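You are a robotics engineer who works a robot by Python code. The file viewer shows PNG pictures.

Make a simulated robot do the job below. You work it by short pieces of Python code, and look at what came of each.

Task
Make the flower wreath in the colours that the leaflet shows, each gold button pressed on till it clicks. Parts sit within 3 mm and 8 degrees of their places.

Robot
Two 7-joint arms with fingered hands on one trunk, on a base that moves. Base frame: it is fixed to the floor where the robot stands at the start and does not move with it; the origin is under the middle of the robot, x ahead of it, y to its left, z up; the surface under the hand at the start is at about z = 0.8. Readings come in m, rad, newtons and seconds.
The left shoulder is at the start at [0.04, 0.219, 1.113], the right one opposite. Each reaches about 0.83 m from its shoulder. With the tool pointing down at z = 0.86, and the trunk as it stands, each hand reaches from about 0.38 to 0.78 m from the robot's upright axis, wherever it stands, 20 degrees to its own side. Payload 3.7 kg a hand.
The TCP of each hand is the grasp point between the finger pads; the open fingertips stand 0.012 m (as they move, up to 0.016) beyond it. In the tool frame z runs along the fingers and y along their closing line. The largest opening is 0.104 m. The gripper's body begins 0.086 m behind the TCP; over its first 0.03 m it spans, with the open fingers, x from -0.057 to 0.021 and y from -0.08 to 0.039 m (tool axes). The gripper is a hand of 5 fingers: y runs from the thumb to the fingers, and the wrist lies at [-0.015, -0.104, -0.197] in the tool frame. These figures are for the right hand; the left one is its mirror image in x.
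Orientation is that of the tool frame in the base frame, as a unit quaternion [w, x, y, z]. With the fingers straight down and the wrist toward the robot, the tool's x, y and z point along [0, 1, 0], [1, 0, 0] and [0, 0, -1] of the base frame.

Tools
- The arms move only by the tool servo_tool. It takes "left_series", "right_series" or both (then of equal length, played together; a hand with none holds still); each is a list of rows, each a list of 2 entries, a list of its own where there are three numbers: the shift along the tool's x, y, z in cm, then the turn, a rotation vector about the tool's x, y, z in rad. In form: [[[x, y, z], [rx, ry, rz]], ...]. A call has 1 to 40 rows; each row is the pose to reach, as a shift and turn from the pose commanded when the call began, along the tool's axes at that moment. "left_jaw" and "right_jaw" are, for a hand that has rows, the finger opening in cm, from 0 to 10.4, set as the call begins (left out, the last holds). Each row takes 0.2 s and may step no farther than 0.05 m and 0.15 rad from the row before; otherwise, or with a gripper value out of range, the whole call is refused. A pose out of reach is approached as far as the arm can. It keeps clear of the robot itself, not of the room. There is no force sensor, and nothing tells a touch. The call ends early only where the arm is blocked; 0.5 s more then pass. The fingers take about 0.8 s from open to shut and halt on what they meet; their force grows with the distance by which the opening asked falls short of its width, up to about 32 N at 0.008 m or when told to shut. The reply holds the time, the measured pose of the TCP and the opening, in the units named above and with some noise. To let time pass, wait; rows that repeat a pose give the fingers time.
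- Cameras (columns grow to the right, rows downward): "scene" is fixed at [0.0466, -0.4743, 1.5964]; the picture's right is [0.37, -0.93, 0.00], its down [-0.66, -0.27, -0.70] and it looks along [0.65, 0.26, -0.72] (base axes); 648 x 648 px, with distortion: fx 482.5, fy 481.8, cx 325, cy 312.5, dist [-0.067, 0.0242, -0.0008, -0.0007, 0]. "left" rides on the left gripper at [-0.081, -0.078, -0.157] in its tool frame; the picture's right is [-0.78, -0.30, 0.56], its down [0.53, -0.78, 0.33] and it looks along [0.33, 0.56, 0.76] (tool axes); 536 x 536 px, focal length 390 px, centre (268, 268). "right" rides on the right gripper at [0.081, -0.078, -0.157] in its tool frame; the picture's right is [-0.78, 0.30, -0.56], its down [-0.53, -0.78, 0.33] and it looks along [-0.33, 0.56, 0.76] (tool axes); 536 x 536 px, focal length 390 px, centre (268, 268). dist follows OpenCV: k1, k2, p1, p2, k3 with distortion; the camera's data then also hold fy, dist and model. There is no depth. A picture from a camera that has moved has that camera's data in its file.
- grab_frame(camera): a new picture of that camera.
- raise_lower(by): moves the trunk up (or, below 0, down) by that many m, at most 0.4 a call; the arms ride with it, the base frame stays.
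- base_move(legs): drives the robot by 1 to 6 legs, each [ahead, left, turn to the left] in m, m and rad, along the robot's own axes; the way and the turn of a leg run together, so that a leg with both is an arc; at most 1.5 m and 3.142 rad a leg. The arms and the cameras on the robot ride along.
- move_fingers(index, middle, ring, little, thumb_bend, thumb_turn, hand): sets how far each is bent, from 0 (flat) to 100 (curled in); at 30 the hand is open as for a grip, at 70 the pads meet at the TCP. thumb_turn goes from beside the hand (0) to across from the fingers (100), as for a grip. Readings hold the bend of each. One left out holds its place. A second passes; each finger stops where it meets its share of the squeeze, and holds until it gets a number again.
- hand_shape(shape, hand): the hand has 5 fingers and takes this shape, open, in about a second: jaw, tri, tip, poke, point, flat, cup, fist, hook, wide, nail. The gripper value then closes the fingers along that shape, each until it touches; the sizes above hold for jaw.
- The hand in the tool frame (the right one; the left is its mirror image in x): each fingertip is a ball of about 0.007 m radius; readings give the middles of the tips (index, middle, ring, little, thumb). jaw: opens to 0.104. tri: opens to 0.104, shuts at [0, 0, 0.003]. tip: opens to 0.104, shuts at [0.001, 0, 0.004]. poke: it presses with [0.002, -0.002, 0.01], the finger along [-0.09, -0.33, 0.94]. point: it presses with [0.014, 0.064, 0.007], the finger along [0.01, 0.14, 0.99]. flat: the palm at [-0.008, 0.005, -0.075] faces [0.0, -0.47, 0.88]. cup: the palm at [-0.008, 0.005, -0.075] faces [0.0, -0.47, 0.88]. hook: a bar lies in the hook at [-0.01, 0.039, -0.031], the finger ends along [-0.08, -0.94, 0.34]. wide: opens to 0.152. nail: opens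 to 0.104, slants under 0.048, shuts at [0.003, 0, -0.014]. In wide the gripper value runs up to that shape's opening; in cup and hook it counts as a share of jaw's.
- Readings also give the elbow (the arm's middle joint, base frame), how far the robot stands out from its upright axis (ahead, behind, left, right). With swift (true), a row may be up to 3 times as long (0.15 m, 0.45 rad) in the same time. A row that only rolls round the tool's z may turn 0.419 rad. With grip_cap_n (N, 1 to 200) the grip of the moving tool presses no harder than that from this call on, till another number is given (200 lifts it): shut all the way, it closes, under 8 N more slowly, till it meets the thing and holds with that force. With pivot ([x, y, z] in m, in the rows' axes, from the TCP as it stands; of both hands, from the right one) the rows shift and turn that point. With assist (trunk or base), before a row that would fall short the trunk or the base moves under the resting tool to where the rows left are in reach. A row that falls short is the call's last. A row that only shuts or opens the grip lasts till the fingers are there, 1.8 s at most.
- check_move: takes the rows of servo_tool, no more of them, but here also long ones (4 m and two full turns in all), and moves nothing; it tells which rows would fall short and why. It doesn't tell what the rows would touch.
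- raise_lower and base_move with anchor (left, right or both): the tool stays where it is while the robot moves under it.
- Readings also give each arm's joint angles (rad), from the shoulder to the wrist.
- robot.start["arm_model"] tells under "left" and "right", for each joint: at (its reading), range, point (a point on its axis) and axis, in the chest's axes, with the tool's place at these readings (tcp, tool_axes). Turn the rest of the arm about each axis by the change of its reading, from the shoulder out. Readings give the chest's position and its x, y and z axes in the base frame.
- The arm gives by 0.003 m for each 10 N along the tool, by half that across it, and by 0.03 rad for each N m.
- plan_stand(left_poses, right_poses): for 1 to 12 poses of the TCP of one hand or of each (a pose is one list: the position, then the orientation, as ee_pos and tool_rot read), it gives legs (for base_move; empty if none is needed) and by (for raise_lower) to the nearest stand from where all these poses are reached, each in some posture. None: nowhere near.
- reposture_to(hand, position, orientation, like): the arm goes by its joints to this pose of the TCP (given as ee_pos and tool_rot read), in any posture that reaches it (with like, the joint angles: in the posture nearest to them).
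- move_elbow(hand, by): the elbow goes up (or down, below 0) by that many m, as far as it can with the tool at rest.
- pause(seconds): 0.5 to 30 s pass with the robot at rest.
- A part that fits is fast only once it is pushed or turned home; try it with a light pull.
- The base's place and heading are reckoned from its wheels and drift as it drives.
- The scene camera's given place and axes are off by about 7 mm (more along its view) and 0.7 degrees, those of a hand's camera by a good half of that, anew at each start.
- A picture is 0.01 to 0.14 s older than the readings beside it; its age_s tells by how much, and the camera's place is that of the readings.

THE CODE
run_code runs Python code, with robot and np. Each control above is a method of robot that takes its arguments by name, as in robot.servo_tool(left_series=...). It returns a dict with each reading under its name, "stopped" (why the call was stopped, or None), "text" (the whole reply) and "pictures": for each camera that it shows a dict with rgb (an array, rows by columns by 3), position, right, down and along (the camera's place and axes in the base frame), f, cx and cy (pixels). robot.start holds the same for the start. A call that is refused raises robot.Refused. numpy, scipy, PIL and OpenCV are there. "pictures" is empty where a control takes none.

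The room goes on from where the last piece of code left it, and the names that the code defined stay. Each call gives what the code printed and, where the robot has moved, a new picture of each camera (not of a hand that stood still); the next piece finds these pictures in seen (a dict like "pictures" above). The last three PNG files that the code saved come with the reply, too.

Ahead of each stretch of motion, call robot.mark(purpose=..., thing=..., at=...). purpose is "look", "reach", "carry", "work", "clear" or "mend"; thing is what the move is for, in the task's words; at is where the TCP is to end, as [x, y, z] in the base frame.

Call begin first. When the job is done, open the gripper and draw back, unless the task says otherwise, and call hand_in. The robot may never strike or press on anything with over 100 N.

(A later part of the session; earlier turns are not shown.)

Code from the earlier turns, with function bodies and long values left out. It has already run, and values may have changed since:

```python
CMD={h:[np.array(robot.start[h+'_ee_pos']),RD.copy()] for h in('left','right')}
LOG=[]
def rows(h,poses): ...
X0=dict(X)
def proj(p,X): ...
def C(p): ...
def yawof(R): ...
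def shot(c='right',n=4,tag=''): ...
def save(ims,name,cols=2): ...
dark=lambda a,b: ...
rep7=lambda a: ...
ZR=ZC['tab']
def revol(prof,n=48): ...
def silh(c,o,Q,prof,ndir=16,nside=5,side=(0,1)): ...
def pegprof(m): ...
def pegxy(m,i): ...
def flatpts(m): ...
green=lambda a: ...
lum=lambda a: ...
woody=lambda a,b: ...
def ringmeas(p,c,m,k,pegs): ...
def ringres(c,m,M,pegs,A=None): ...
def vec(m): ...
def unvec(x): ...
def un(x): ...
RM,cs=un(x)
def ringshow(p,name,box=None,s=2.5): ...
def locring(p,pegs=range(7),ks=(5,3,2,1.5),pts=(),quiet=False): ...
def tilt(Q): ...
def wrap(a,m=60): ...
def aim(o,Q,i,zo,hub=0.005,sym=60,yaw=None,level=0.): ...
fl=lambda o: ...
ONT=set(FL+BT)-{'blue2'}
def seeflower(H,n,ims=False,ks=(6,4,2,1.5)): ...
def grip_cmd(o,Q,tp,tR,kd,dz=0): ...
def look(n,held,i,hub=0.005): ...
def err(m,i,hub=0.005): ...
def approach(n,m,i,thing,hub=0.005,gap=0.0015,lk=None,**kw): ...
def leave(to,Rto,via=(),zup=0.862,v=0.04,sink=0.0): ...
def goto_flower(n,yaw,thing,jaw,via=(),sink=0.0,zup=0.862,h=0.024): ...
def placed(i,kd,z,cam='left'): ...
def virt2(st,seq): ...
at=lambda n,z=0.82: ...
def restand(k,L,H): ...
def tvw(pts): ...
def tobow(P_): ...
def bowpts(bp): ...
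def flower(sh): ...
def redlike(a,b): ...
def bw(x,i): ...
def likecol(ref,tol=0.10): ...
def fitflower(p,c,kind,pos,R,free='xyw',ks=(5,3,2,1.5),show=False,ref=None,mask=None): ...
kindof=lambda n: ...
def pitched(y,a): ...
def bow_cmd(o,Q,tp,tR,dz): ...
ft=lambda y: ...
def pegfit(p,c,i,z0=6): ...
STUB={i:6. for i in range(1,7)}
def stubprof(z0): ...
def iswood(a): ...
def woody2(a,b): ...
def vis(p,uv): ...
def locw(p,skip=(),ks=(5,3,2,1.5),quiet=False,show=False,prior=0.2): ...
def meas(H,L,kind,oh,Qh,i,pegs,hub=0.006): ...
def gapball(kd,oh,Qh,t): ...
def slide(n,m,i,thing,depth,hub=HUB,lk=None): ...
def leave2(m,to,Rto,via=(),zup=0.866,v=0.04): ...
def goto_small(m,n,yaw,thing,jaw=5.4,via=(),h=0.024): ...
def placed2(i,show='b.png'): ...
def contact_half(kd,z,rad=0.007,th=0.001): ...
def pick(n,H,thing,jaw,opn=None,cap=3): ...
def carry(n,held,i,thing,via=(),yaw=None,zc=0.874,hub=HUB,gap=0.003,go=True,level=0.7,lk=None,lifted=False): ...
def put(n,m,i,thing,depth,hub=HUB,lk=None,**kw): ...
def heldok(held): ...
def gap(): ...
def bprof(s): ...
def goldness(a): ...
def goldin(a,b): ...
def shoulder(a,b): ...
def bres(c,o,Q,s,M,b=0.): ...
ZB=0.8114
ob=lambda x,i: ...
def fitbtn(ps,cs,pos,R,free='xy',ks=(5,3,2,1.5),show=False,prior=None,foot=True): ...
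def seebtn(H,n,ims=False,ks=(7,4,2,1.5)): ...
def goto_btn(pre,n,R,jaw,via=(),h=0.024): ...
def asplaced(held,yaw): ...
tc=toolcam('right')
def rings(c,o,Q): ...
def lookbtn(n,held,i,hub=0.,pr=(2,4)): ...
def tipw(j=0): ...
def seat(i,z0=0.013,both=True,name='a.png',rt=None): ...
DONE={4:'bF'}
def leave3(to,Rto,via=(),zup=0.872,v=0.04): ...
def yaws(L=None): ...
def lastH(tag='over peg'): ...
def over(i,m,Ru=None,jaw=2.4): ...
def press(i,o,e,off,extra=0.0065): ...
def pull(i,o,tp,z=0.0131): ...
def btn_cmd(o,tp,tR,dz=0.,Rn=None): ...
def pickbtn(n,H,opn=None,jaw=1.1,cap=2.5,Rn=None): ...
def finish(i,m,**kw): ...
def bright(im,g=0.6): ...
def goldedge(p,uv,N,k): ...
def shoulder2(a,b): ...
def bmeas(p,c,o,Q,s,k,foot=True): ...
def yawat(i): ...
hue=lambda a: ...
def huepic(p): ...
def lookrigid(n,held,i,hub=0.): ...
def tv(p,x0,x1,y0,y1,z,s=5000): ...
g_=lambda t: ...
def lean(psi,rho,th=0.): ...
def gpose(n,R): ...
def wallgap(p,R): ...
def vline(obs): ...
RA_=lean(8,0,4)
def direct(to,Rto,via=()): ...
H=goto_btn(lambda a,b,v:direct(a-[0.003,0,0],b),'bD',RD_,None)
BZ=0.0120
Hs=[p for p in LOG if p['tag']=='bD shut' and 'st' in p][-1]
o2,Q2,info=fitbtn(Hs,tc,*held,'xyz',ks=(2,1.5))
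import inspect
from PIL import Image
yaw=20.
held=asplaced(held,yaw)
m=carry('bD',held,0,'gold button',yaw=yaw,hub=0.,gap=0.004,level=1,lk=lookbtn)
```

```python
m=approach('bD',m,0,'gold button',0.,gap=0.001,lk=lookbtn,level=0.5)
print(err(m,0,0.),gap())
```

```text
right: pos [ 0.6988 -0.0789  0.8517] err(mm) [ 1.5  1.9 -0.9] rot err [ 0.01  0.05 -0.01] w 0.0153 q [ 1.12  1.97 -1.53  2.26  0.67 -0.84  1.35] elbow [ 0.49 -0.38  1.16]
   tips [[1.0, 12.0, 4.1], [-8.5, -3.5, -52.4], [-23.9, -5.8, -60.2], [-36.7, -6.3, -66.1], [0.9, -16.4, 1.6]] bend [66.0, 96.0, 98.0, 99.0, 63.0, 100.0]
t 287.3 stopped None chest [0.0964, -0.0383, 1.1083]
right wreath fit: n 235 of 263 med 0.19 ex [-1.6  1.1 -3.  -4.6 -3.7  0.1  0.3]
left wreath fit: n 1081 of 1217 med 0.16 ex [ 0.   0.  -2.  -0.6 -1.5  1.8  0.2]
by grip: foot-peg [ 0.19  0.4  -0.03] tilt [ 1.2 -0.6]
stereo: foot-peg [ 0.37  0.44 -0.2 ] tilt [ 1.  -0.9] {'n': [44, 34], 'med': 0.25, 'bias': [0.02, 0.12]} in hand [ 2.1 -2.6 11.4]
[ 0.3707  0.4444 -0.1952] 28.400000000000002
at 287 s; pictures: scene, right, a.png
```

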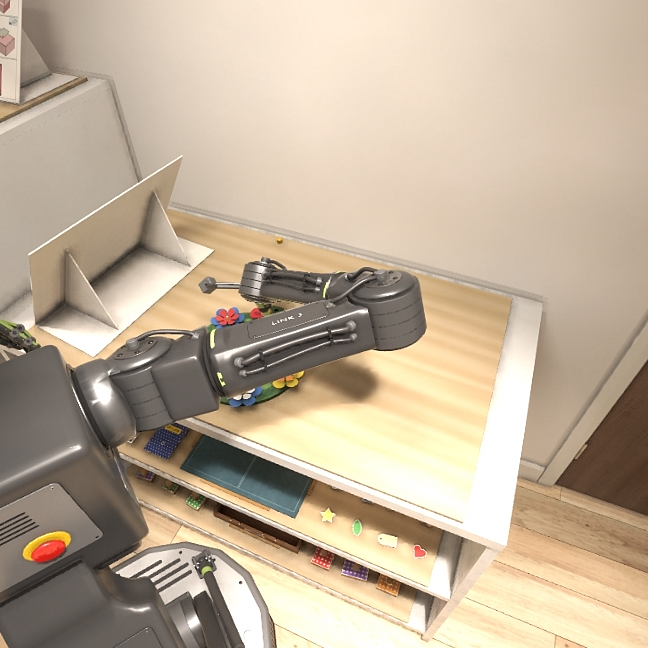

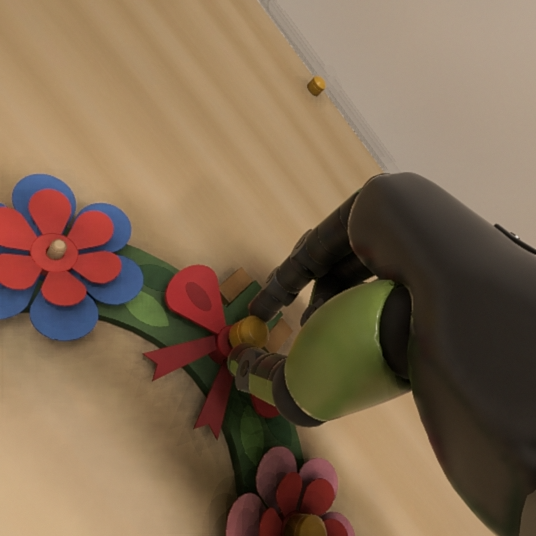

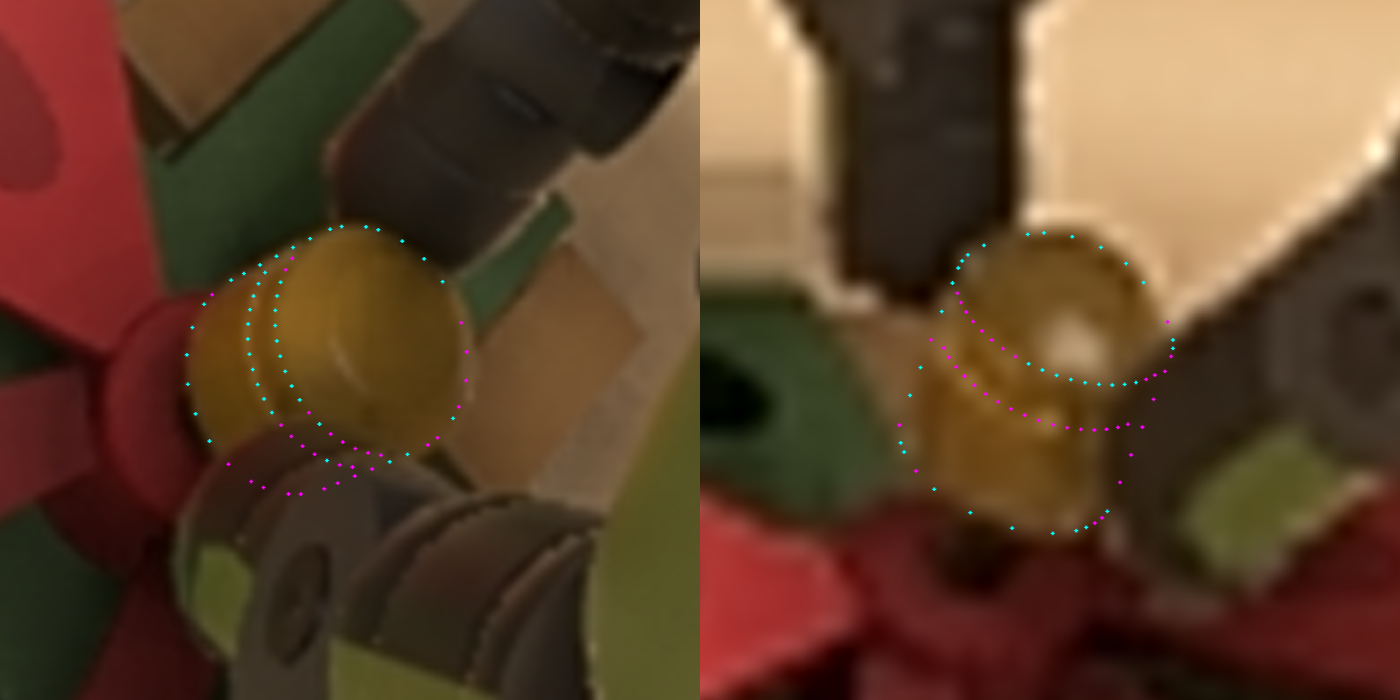

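```python
m=slide('bD',m,0,'gold button',0.005,0.,lk=lookbtn)
print(err(m,0,0.),gap())
```

```text
right: pos [ 0.6982 -0.0823  0.8461] err(mm) [ 1.3 -1.  -1.7] rot err [ 0.07  0.14 -0.  ] w 0.0153 q [ 1.11  1.97 -1.55  2.26  0.65 -0.83  1.36] elbow [ 0.49 -0.38  1.16]
   tips [[1.0, 12.0, 4.1], [-8.5, -3.5, -52.4], [-23.9, -5.8, -60.2], [-36.7, -6.3, -66.1], [0.9, -16.4, 1.6]] bend [66.0, 96.0, 98.0, 99.0, 63.0, 100.0]
t 288.4 stopped None chest [0.0963, -0.0382, 1.1083]
right wreath fit: n 231 of 263 med 0.2 ex [-1.4  1.5 -2.  -2.6 -2.3  0.2  0.3]
left wreath fit: n 1067 of 1214 med 0.17 ex [ 0.   0.  -2.  -0.6 -1.5  1.8  0.2]
by grip: foot-peg [ 0.16 -0.77 -4.77] tilt [ 1.  -0.9]
stereo: foot-peg [-0.12  0.62 -4.66] tilt [ 2.8 -7.9] {'n': [44, 40], 'med': 0.27, 'bias': [-0.23, 0.07]} in hand [ 3.5 -2.4 11.3]
[-0.1183  0.6208 -4.6574] 28.400000000000002
at 288 s; pictures: scene, right, a.png
```

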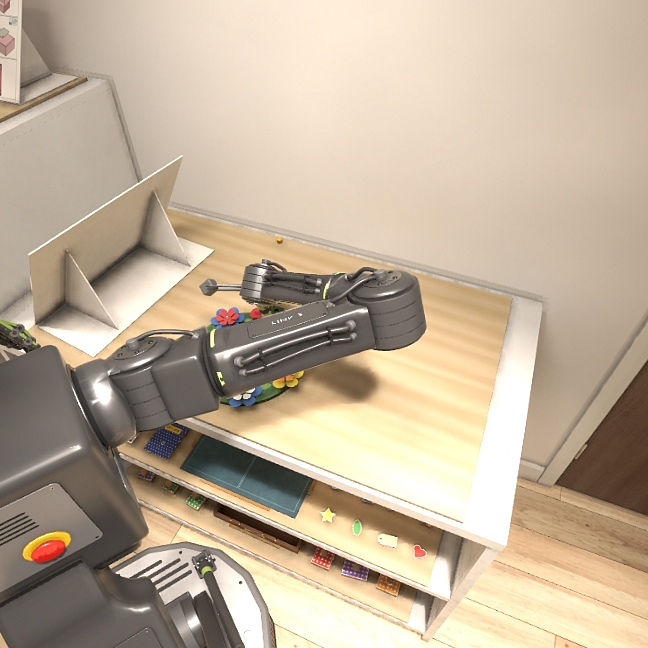

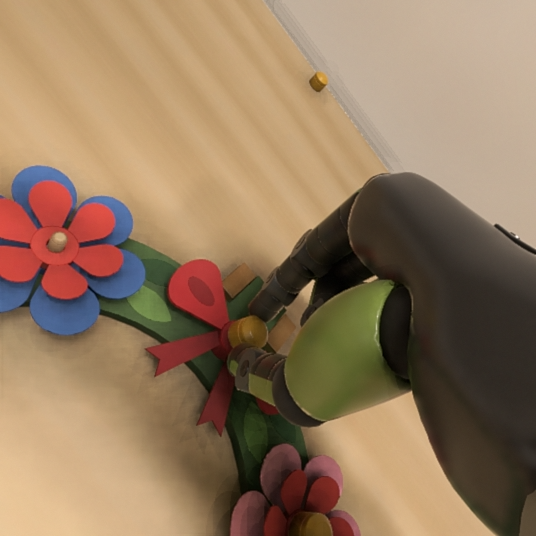

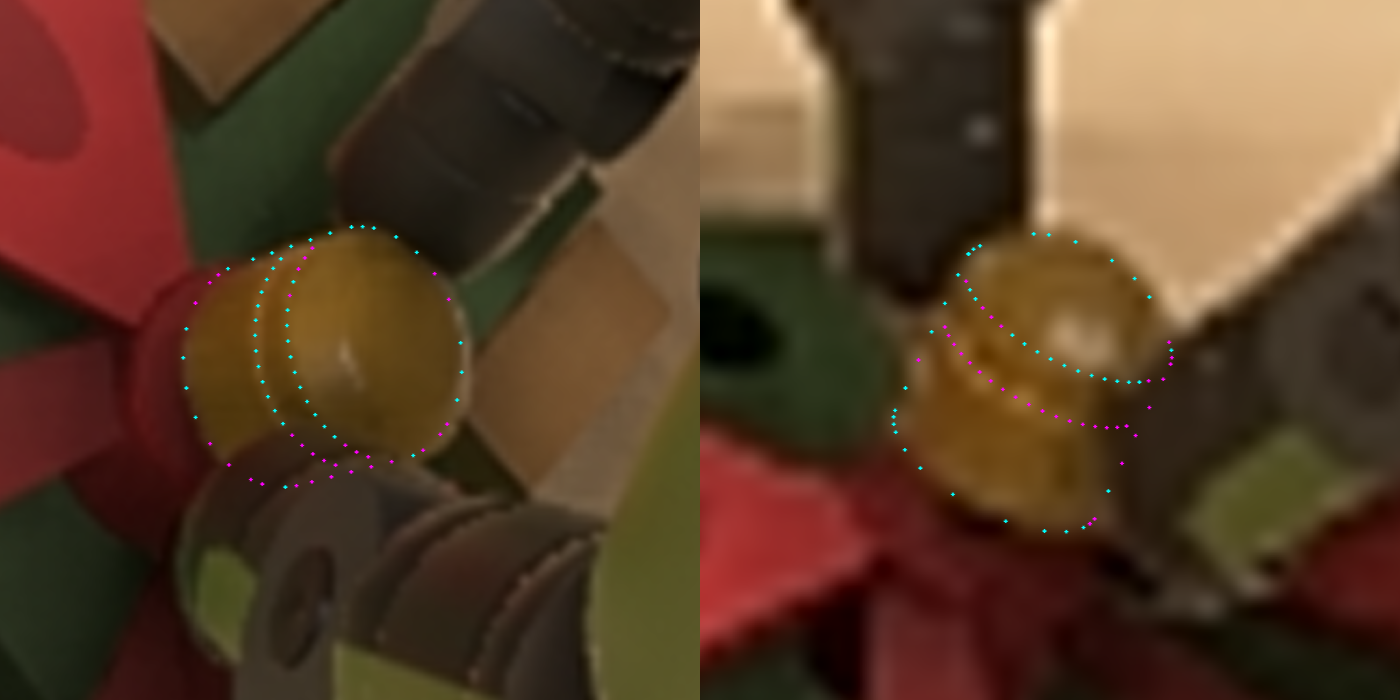

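```python
ok=finish(0,m);print(ok)
```

```text
right: pos [ 0.6791 -0.086   0.8603] err(mm) [ 2.4 -0.2  0.8] rot err [-0.07 -0.09  0.02] w 0.0246 q [ 1.09  2.01 -1.45  2.29  0.84 -0.87  1.24] elbow [ 0.48 -0.39  1.17]
   tips [[0.3, 19.8, 4.6], [-7.8, -3.0, -48.2], [-24.9, -6.7, -55.7], [-35.9, -7.5, -61.7], [0.3, -19.4, 2.4]] bend [60.0, 93.0, 95.0, 96.0, 59.0, 100.0]
t 290.3 stopped None chest [0.0959, -0.0384, 1.1083]
peg 0 foot z 12.91 {'n': [56, 27], 'med': 0.34, 'bias': [0.33, 0.37]} free [-0.48  0.21 13.84] [-0.6  0.6] {'n': [61, 34], 'med': 0.21, 'bias': [0.33, 0.22]}
index ball over button top [0.5 1.  8.1]
right: pos [ 0.6968 -0.0806  0.8492] err(mm) [ 1.3 -1.1 -1.8] rot err [0.   0.   0.02] w 0.0262 q [ 1.07  1.96 -1.45  2.22  0.85 -0.85  1.23] elbow [ 0.5  -0.37  1.16]
   tips [[0.3, 19.8, 4.6], [-8.4, -2.7, -47.9], [-24.9, -6.7, -55.7], [-35.9, -7.5, -61.7], [0.3, -19.4, 2.4]] bend [61.0, 93.0, 95.0, 96.0, 59.0, 100.0]
t 292.4 stopped None chest [0.0966, -0.0382, 1.1083]
peg 0 foot z 12.2 {'n': [54, 40], 'med': 0.24, 'bias': [0.62, 0.2]} free [-0.05 -0.06 12.39] [-0.4  0.6] {'n': [55, 35], 'med': 0.24, 'bias': [0.59, 0.15]}
foot in tool [ 0.2  0.1 17.9]
right: pos [ 0.6967 -0.0788  0.8509] err(mm) [ 0.8  0.4 -0.3] rot err [0.   0.   0.02] w 0.0148 q [ 1.07  1.95 -1.44  2.21  0.85 -0.86  1.23] elbow [ 0.49 -0.37  1.16]
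   tips [[1.2, 10.6, 3.5], [-8.0, -3.4, -50.6], [-23.9, -6.3, -57.7], [-36.2, -8.2, -63.6], [-0.2, -14.5, 2.9]] bend [68.0, 95.0, 97.0, 98.0, 63.0, 100.0]
t 294.0 stopped None chest [0.0963, -0.0382, 1.1083]
peg 0 foot z 12.25 {'n': [39, 29], 'med': 0.36, 'bias': [0.57, 0.23]} free [-0.47 -0.16 12.76] [1.5 2.4] {'n': [38, 31], 'med': 0.29, 'bias': [0.48, 0.07]}
after pull: foot in tool [-0.2 -2.1 18.3] gap 25.1
True
at 294 s; pictures: scene, right, b.png, a.png
```

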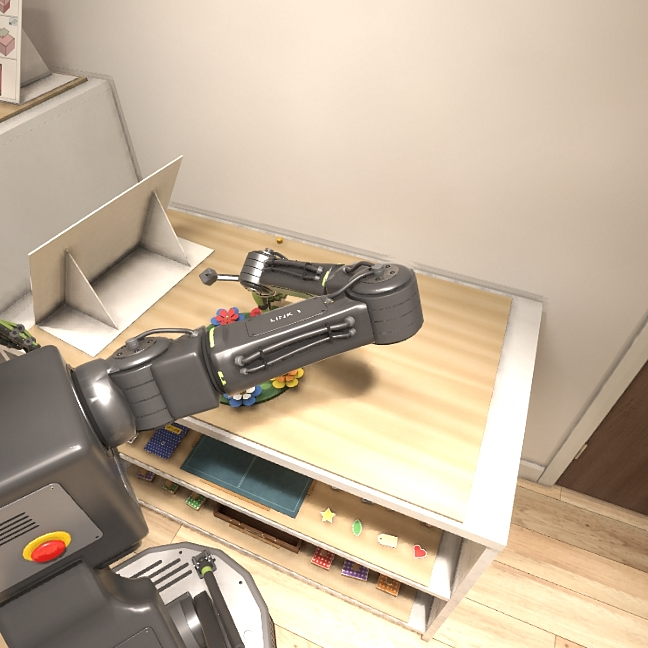

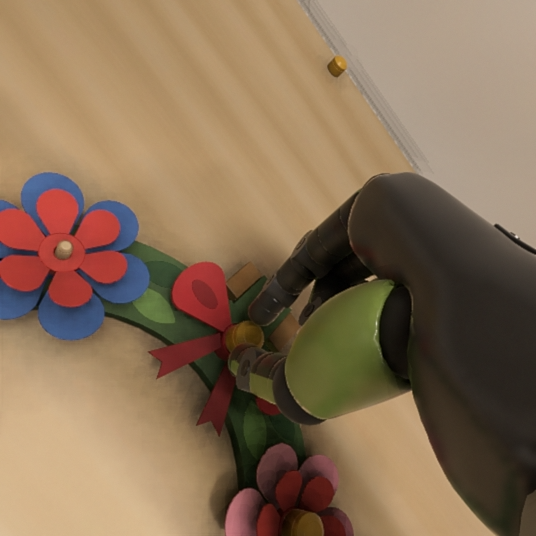

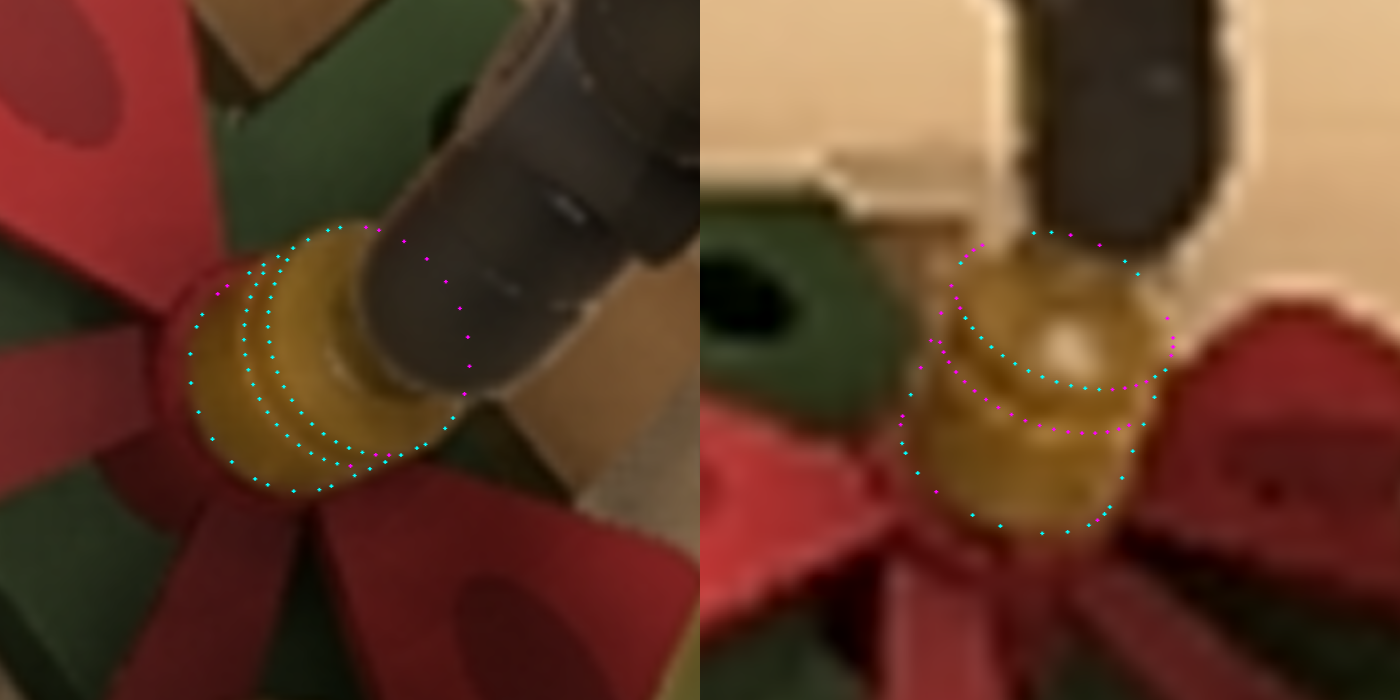

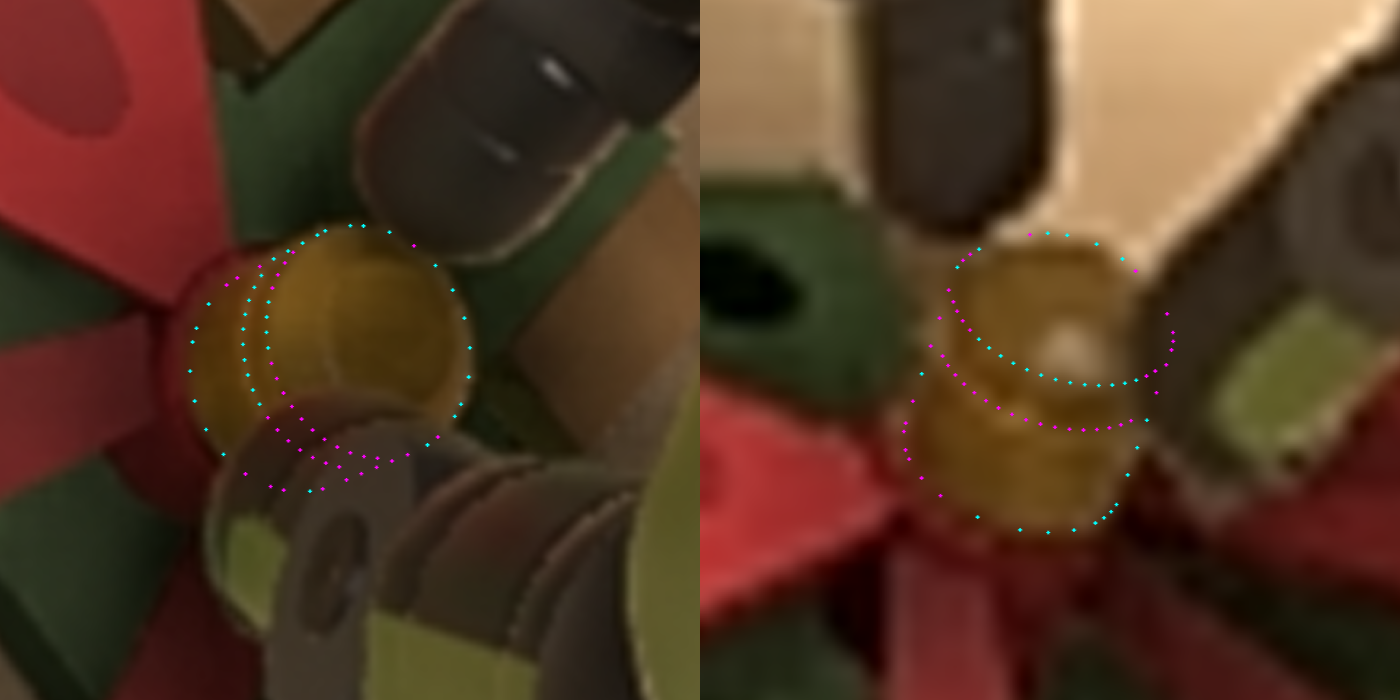

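```python
DONE[0]='bD';STUB.pop(0,None)
H=lastH();print(X0['bA'],proj(C(H),np.array([np.r_[X0['bA'][:2],ZB+0.006]])))
hv=np.r_[X0['bA'][:2],ZB]-RA_@[0,0,BZ]+[0,0,0.024];pl=leave3(hv,RA_)
print(robot.check_move(right_series=rows('right',pl))['text']);print(np.array([p for p,R in pl]).round(4))
```

```text
[0.9786 0.0304 0.8171] [[317.5992  79.0363]]
every row is in reach
right fingertips at the last pose, as now bent (base frame): [[0.986, 0.045, 0.844], [0.97, 0.034, 0.896], [0.969, 0.017, 0.904], [0.969, 0.005, 0.91], [0.961, 0.04, 0.842]]
[[ 0.6959 -0.0791  0.8552]
 [ 0.7081 -0.0744  0.8691]
 [ 0.7477 -0.059   0.872 ]
 [ 0.7873 -0.0437  0.8718]
 [ 0.8274 -0.0281  0.8713]
 [ 0.8671 -0.0127  0.8706]
 [ 0.906   0.0024  0.8694]
 [ 0.9431  0.0168  0.8677]
 [ 0.9664  0.0258  0.8555]
 [ 0.9778  0.0302  0.8474]]
at 294 s; pictures: scene
```

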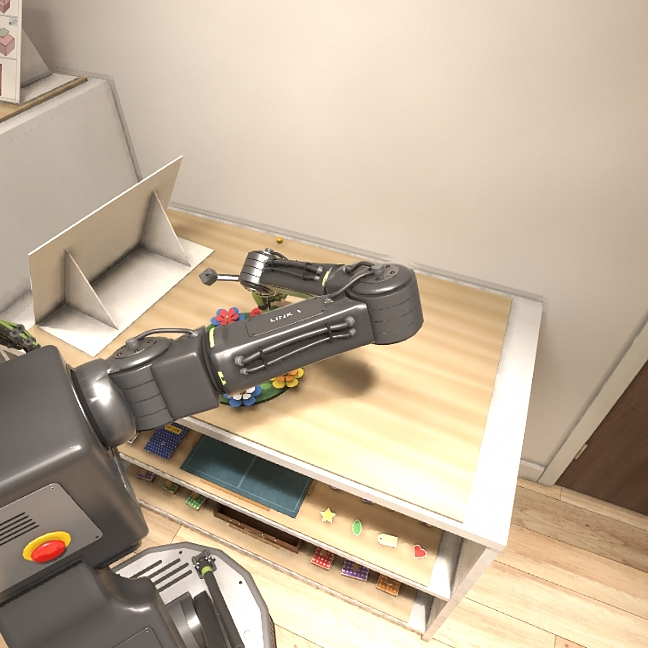

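```python
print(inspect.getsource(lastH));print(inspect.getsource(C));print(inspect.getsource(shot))
H=shot(n=5,tag='bA look');locw(H,[0]);c=C(H)
print(proj(c,np.array([np.r_[X0['bA'][:2],ZB+0.006]])))
S=shot('scene',5,'bA look');print(proj(C(S),np.array([np.r_[X0['bA'][:2],ZB+0.006]])))
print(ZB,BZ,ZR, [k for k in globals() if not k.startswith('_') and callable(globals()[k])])
```

```text
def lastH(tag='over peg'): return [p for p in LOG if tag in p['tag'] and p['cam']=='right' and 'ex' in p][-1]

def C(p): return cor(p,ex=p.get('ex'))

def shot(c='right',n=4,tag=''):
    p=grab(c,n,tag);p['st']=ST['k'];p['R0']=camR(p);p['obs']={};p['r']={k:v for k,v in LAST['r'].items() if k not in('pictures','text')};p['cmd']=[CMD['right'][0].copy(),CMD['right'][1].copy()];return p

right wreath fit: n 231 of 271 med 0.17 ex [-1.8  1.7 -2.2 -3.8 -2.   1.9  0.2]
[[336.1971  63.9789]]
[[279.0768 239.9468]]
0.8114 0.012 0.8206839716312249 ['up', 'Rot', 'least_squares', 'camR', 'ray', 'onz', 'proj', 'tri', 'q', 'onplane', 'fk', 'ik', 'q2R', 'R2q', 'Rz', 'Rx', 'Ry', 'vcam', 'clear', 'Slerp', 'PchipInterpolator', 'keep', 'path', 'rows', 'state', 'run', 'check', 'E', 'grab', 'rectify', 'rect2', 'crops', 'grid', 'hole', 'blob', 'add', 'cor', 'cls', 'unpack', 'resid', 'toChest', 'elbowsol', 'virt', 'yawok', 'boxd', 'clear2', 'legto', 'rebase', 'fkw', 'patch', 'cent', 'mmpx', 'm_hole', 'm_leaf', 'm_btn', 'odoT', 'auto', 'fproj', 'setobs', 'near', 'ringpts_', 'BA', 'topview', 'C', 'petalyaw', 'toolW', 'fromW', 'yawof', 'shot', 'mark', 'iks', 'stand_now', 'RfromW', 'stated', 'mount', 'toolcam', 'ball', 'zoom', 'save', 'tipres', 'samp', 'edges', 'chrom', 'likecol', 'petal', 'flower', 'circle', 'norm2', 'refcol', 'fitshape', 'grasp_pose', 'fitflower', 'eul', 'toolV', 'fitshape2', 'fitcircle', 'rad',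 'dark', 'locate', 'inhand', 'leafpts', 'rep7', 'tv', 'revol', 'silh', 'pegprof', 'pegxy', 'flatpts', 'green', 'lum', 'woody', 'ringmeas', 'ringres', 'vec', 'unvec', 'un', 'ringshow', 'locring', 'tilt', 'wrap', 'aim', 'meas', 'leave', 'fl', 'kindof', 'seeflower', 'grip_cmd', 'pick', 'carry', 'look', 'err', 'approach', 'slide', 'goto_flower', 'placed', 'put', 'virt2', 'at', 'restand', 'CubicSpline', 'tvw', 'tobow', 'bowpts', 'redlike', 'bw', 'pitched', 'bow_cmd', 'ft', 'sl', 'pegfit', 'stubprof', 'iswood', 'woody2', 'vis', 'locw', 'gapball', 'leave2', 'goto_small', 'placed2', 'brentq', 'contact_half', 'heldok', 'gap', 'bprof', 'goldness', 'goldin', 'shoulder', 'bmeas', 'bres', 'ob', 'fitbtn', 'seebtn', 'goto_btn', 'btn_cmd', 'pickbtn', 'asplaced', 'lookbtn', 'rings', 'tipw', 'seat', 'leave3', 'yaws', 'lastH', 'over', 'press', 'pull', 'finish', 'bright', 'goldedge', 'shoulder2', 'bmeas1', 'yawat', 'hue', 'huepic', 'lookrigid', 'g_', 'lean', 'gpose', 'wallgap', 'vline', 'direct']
at 294 s; pictures: none, as the robot has not moved
```

```python
H=goto_btn(leave3,'bA',RA_,3.0)
ims=[];print(seebtn(H,'bA',ims)[0]);save(ims,'a.png',1)
```

```text
10 every row is in reach
right: pos [0.9789 0.0314 0.8469] err(mm) [ 1.1  1.2 -0.5] rot err [-0.15  0.09 -0.14] w 0.0288 q [ 1.24  1.06 -1.2   0.75  1.   -0.89  0.63] elbow [ 0.61 -0.15  1.06]
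   tips [[-0.2, 20.7, 3.3], [-8.7, -3.2, -47.5], [-25.0, -6.4, -54.6], [-35.8, -8.5, -61.7], [0.1, -23.4, 2.6]] bend [58.0, 93.0, 95.0, 96.0, 58.0, 100.0]
t 296.6 stopped None chest [0.0985, -0.0375, 1.1098]
bA moved [ 4.  -1.6] {'n': [50], 'med': 0.28, 'bias': [0.37]} in tool [-3.   0.8 36.8]
True
at 297 s; pictures: scene, right, a.png
```

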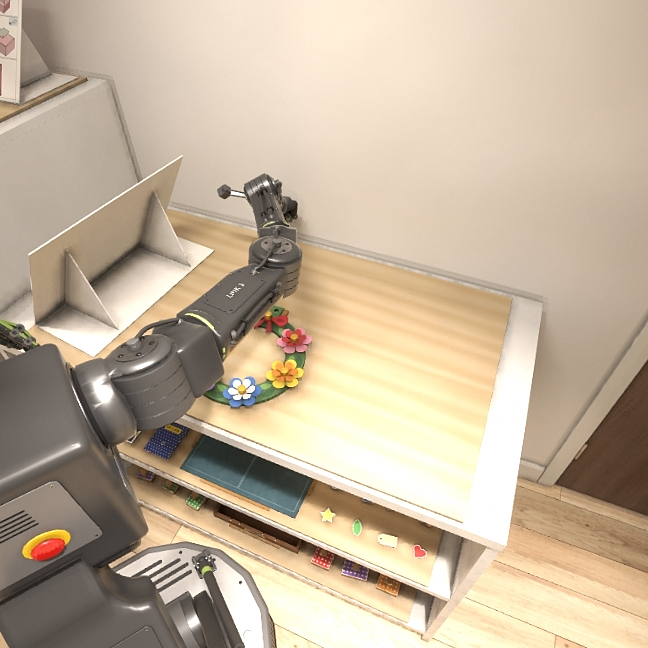

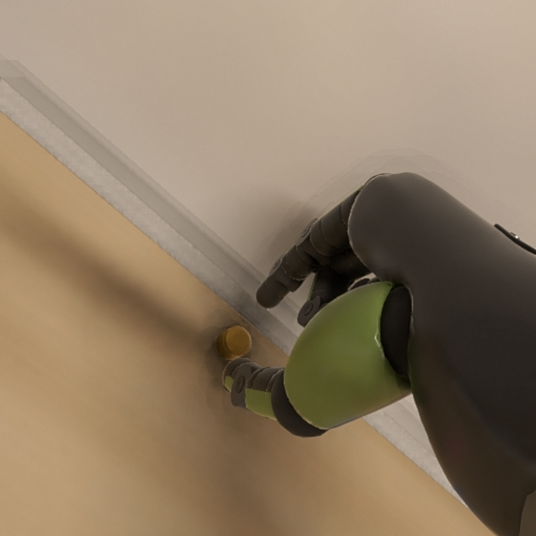

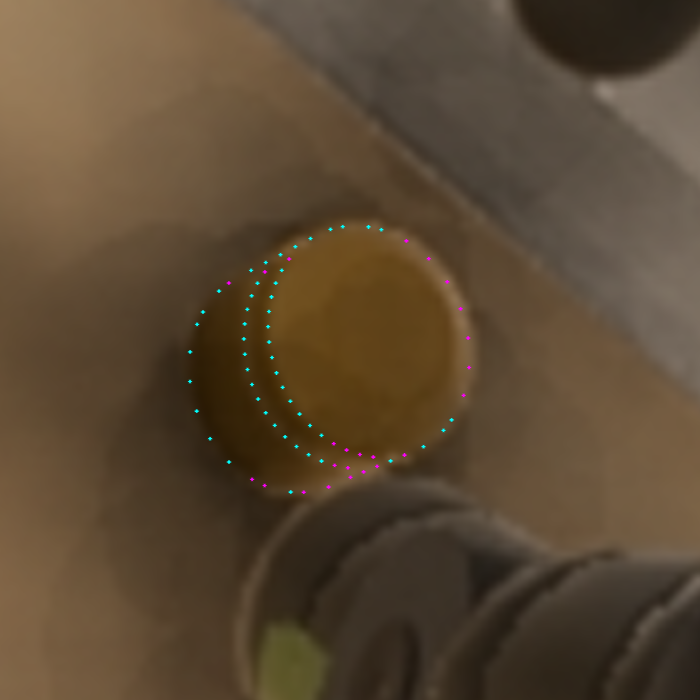

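```python
held=pickbtn('bA',H);print(held,gap())
```

```text
bA moved [0.1 0.1] {'n': [47], 'med': 0.26, 'bias': [0.23]} in tool [-3.   0.9 36.8]
right: pos [0.9825 0.0274 0.8221] err(mm) [ 0.7 -0.3 -0.7] rot err [-0.08  0.17 -0.14] w 0.0291 q [ 1.2   1.02 -1.19  0.67  1.02 -0.83  0.6 ] elbow [ 0.61 -0.14  1.05]
   tips [[-0.2, 20.7, 3.3], [-8.7, -3.2, -47.5], [-25.0, -6.4, -54.6], [-35.8, -8.5, -61.7], [0.0, -22.6, 2.4]] bend [58.0, 93.0, 95.0, 96.0, 58.0, 100.0]
t 297.5 stopped None chest [0.0983, -0.0375, 1.1098]
bA moved [ 1. -0.] {'n': [50], 'med': 0.22, 'bias': [0.69]} in tool [ 0.  -1.4 12.5]
correct [-0.3 -0.  -0.5]
right: pos [0.9824 0.0275 0.8219] err(mm) [ 0.6 -0.2 -0.4] rot err [-0.15  0.09 -0.14] w 0.0119 q [ 1.2   1.02 -1.19  0.66  1.02 -0.83  0.6 ] elbow [ 0.61 -0.14  1.05]
   tips [[1.4, 11.5, 3.8], [-8.5, -3.5, -51.6], [-24.4, -7.4, -58.5], [-37.0, -8.1, -65.2], [0.3, -17.6, 3.1]] bend [66.0, 96.0, 98.0, 99.0, 63.0, 100.0]
t 299.1 stopped None chest [0.0982, -0.0374, 1.1098]
bA moved [-1.7  1. ] {'n': [29], 'med': 0.38, 'bias': [-1.07]} in tool [ 1.1 -2.7 12.1]
(array([ 0.0011, -0.0027,  0.0121]), array([[-0.1343,  0.9909, -0.0028],
       [ 0.9885,  0.1342,  0.0697],
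       [ 0.0695,  0.0066, -0.9976]])) 29.1
at 299 s; pictures: scene, right, a.png
```

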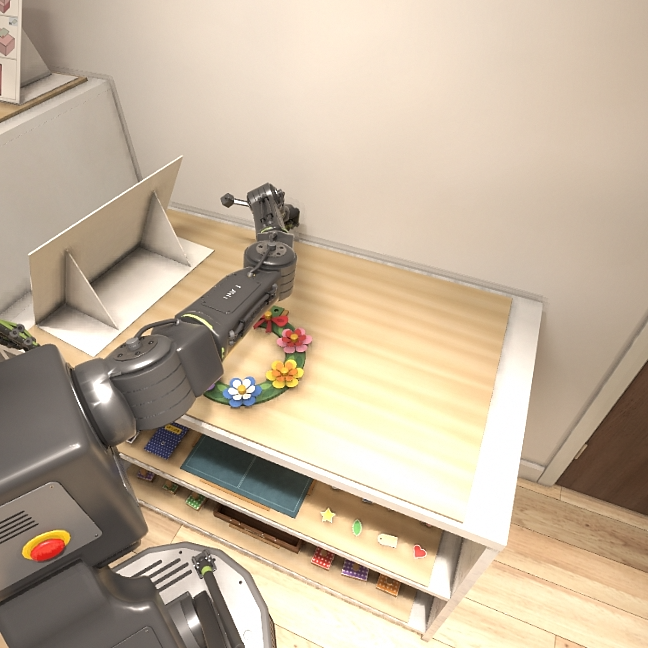

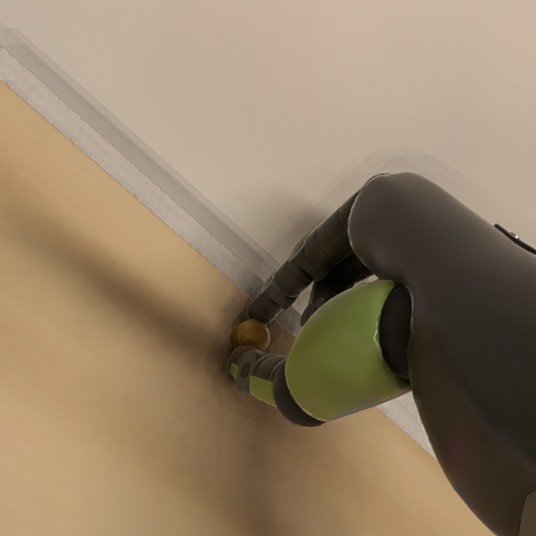

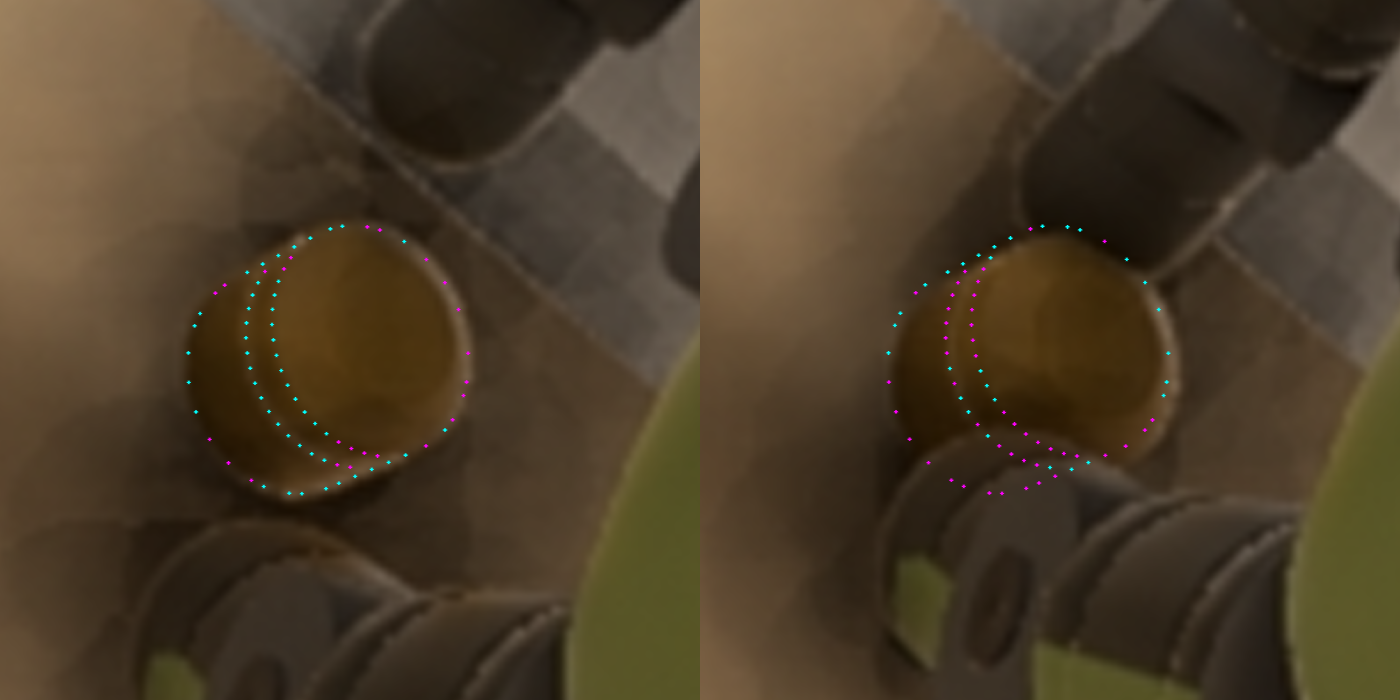

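```python
ONT.discard('bA');yaw=28.5;held=asplaced(held,yaw)
m=carry('bA',held,1,'gold button',yaw=yaw,hub=0.,gap=0.004,level=1,lk=lookbtn)
print(err(m,1,0.),gap())
```

```text
14 yaw 28.6 every row is in reach
right: pos [0.6579 0.0045 0.8567] err(mm) [ 0.6 -0.  -0.5] rot err [-0.21 -0.03 -0.24] w 0.0125 q [ 1.07  1.76 -1.39  2.33  0.69 -1.02  1.36] elbow [ 0.54 -0.34  1.13]
   tips [[0.9, 9.7, 4.1], [-8.5, -3.5, -51.6], [-24.7, -7.5, -59.9], [-37.0, -8.1, -65.2], [0.3, -17.6, 3.1]] bend [66.0, 96.0, 98.0, 99.0, 62.0, 100.0]
t 302.4 stopped None chest [0.0964, -0.0385, 1.1091]
right wreath fit: n 251 of 269 med 0.17 ex [-0.4 -0.5 -1.5 -4.5 -1.9 -1.   0.3]
left wreath fit: n 996 of 1144 med 0.16 ex [ 1.   0.6 -2.4 -0.8 -2.   0.5  0.2]
by grip: foot-peg [-1.65  1.16  4.28] tilt [0.4 0.4]
stereo: foot-peg [-2.78  0.55  4.28] tilt [3.2 0.8] {'n': [39, 37], 'med': 0.22, 'bias': [0.24, 0.21]} in hand [ 1.1 -4.  12. ]
[-2.7791  0.5456  4.2774] 27.3
at 302 s; pictures: scene, right, a.png
```

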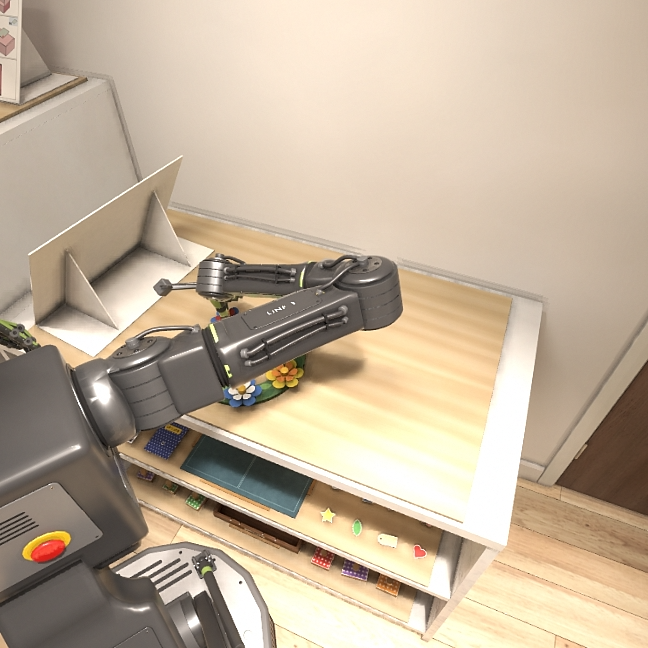

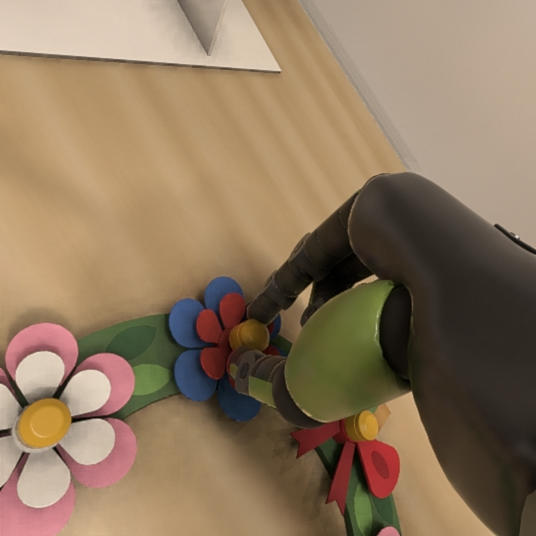

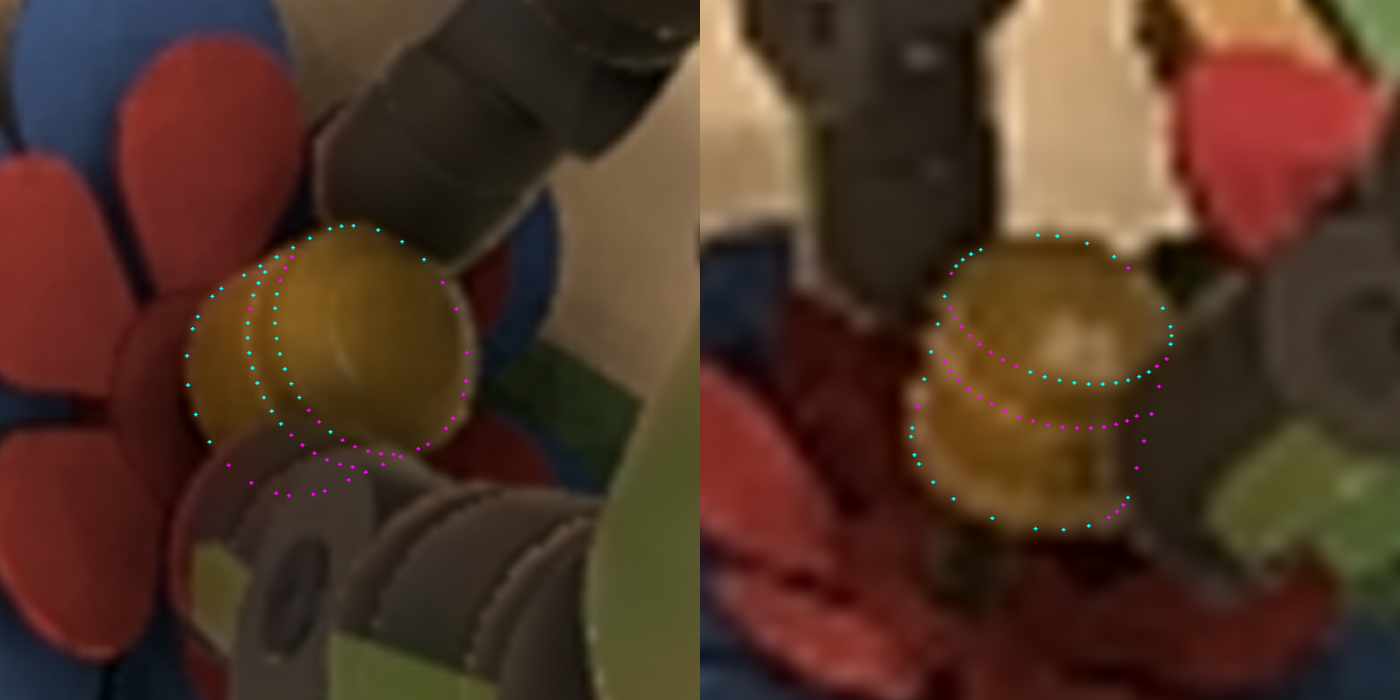

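```python
m=approach('bA',m,1,'gold button',0.,gap=0.0015,lk=lookbtn,level=0.5)
print(err(m,1,0.),gap())
```

```text
right: pos [0.6632 0.0041 0.8537] err(mm) [ 3.4  0.2 -0.8] rot err [0.04 0.23 0.18] w 0.0125 q [ 1.06  1.77 -1.41  2.34  0.63 -1.    1.39] elbow [ 0.54 -0.34  1.13]
   tips [[0.9, 9.7, 4.1], [-8.5, -3.5, -51.6], [-24.7, -7.5, -59.9], [-37.0, -8.1, -65.2], [0.3, -17.6, 3.1]] bend [66.0, 96.0, 98.0, 99.0, 62.0, 100.0]
t 303.0 stopped None chest [0.0964, -0.0385, 1.1091]
right wreath fit: n 236 of 259 med 0.16 ex [-0.9 -0.4 -2.5 -3.5 -1.4 -2.8  0.3]
left wreath fit: n 1006 of 1150 med 0.17 ex [ 0.8  0.6 -2.3 -0.8 -1.7  0.5  0.2]
by grip: foot-peg [0.7  0.05 1.36] tilt [1.7 0.2]
stereo: foot-peg [ 0.74 -0.01  1.76] tilt [ 0.2 -0.2] {'n': [41, 38], 'med': 0.22, 'bias': [0.56, 0.22]} in hand [ 1.  -4.  11.6]
[ 0.7394 -0.0113  1.7554] 27.3
at 303 s; pictures: scene, right, a.png
```

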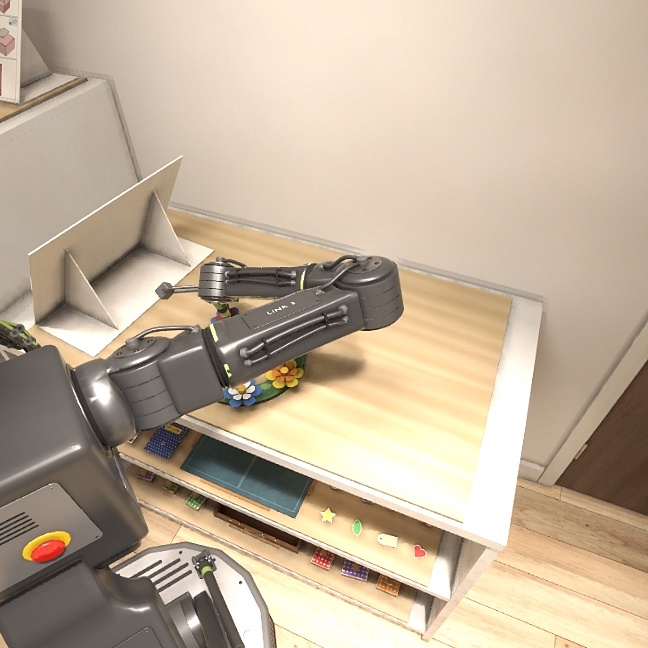

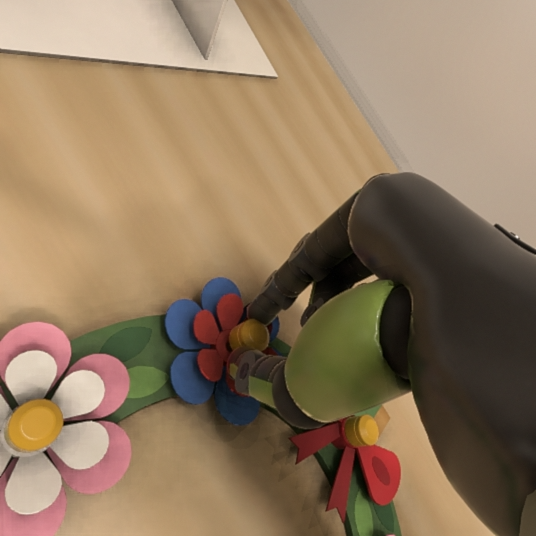

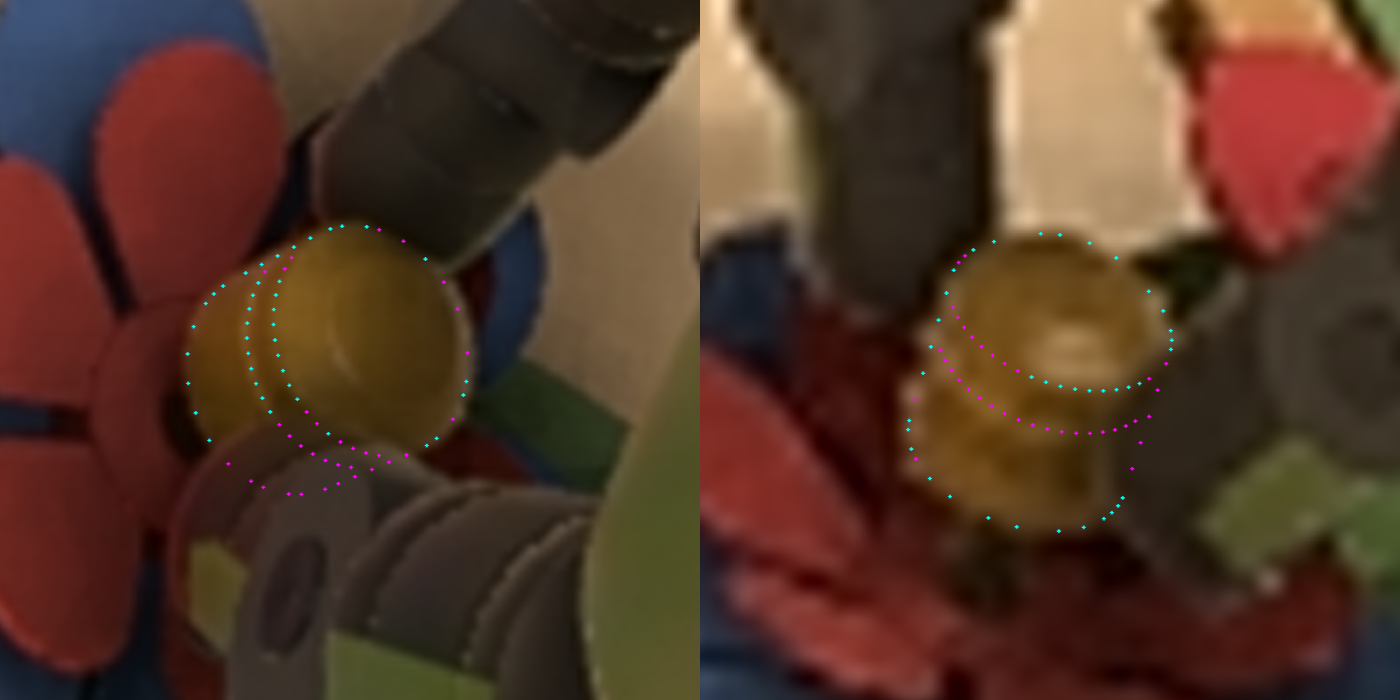

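```python
m2=(m[0]-np.array([0.00045,0,0]),)+tuple(m[1:])
m=slide('bA',m2,1,'gold button',0.005,0.,lk=lookbtn)
print(err(m,1,0.),gap())
```

```text
right: pos [0.6601 0.0047 0.8481] err(mm) [0.6 0.8 0.3] rot err [-0.12  0.19  0.18] w 0.0125 q [ 1.05  1.76 -1.42  2.33  0.6  -0.99  1.41] elbow [ 0.54 -0.34  1.13]
   tips [[0.9, 9.7, 4.1], [-8.5, -3.5, -51.6], [-24.7, -7.5, -59.9], [-37.0, -8.1, -65.2], [0.3, -17.6, 3.1]] bend [66.0, 96.0, 98.0, 99.0, 62.0, 100.0]
t 304.0 stopped None chest [0.0964, -0.0385, 1.1091]
right wreath fit: n 248 of 260 med 0.16 ex [-0.9  0.5 -2.4 -3.  -1.7 -1.5  0.3]
left wreath fit: n 968 of 1137 med 0.18 ex [ 0.8  0.6 -2.4 -0.9 -1.8  0.7  0.2]
by grip: foot-peg [-0.06  0.67 -4.15] tilt [ 0.2 -0.2]
stereo: foot-peg [ 0.27  0.33 -3.58] tilt [-2.8  1.7] {'n': [41, 39], 'med': 0.24, 'bias': [0.44, 0.04]} in hand [ 0.5 -3.8 11.1]
[ 0.2692  0.3258 -3.5832] 27.3
at 304 s; pictures: scene, right, a.png
```

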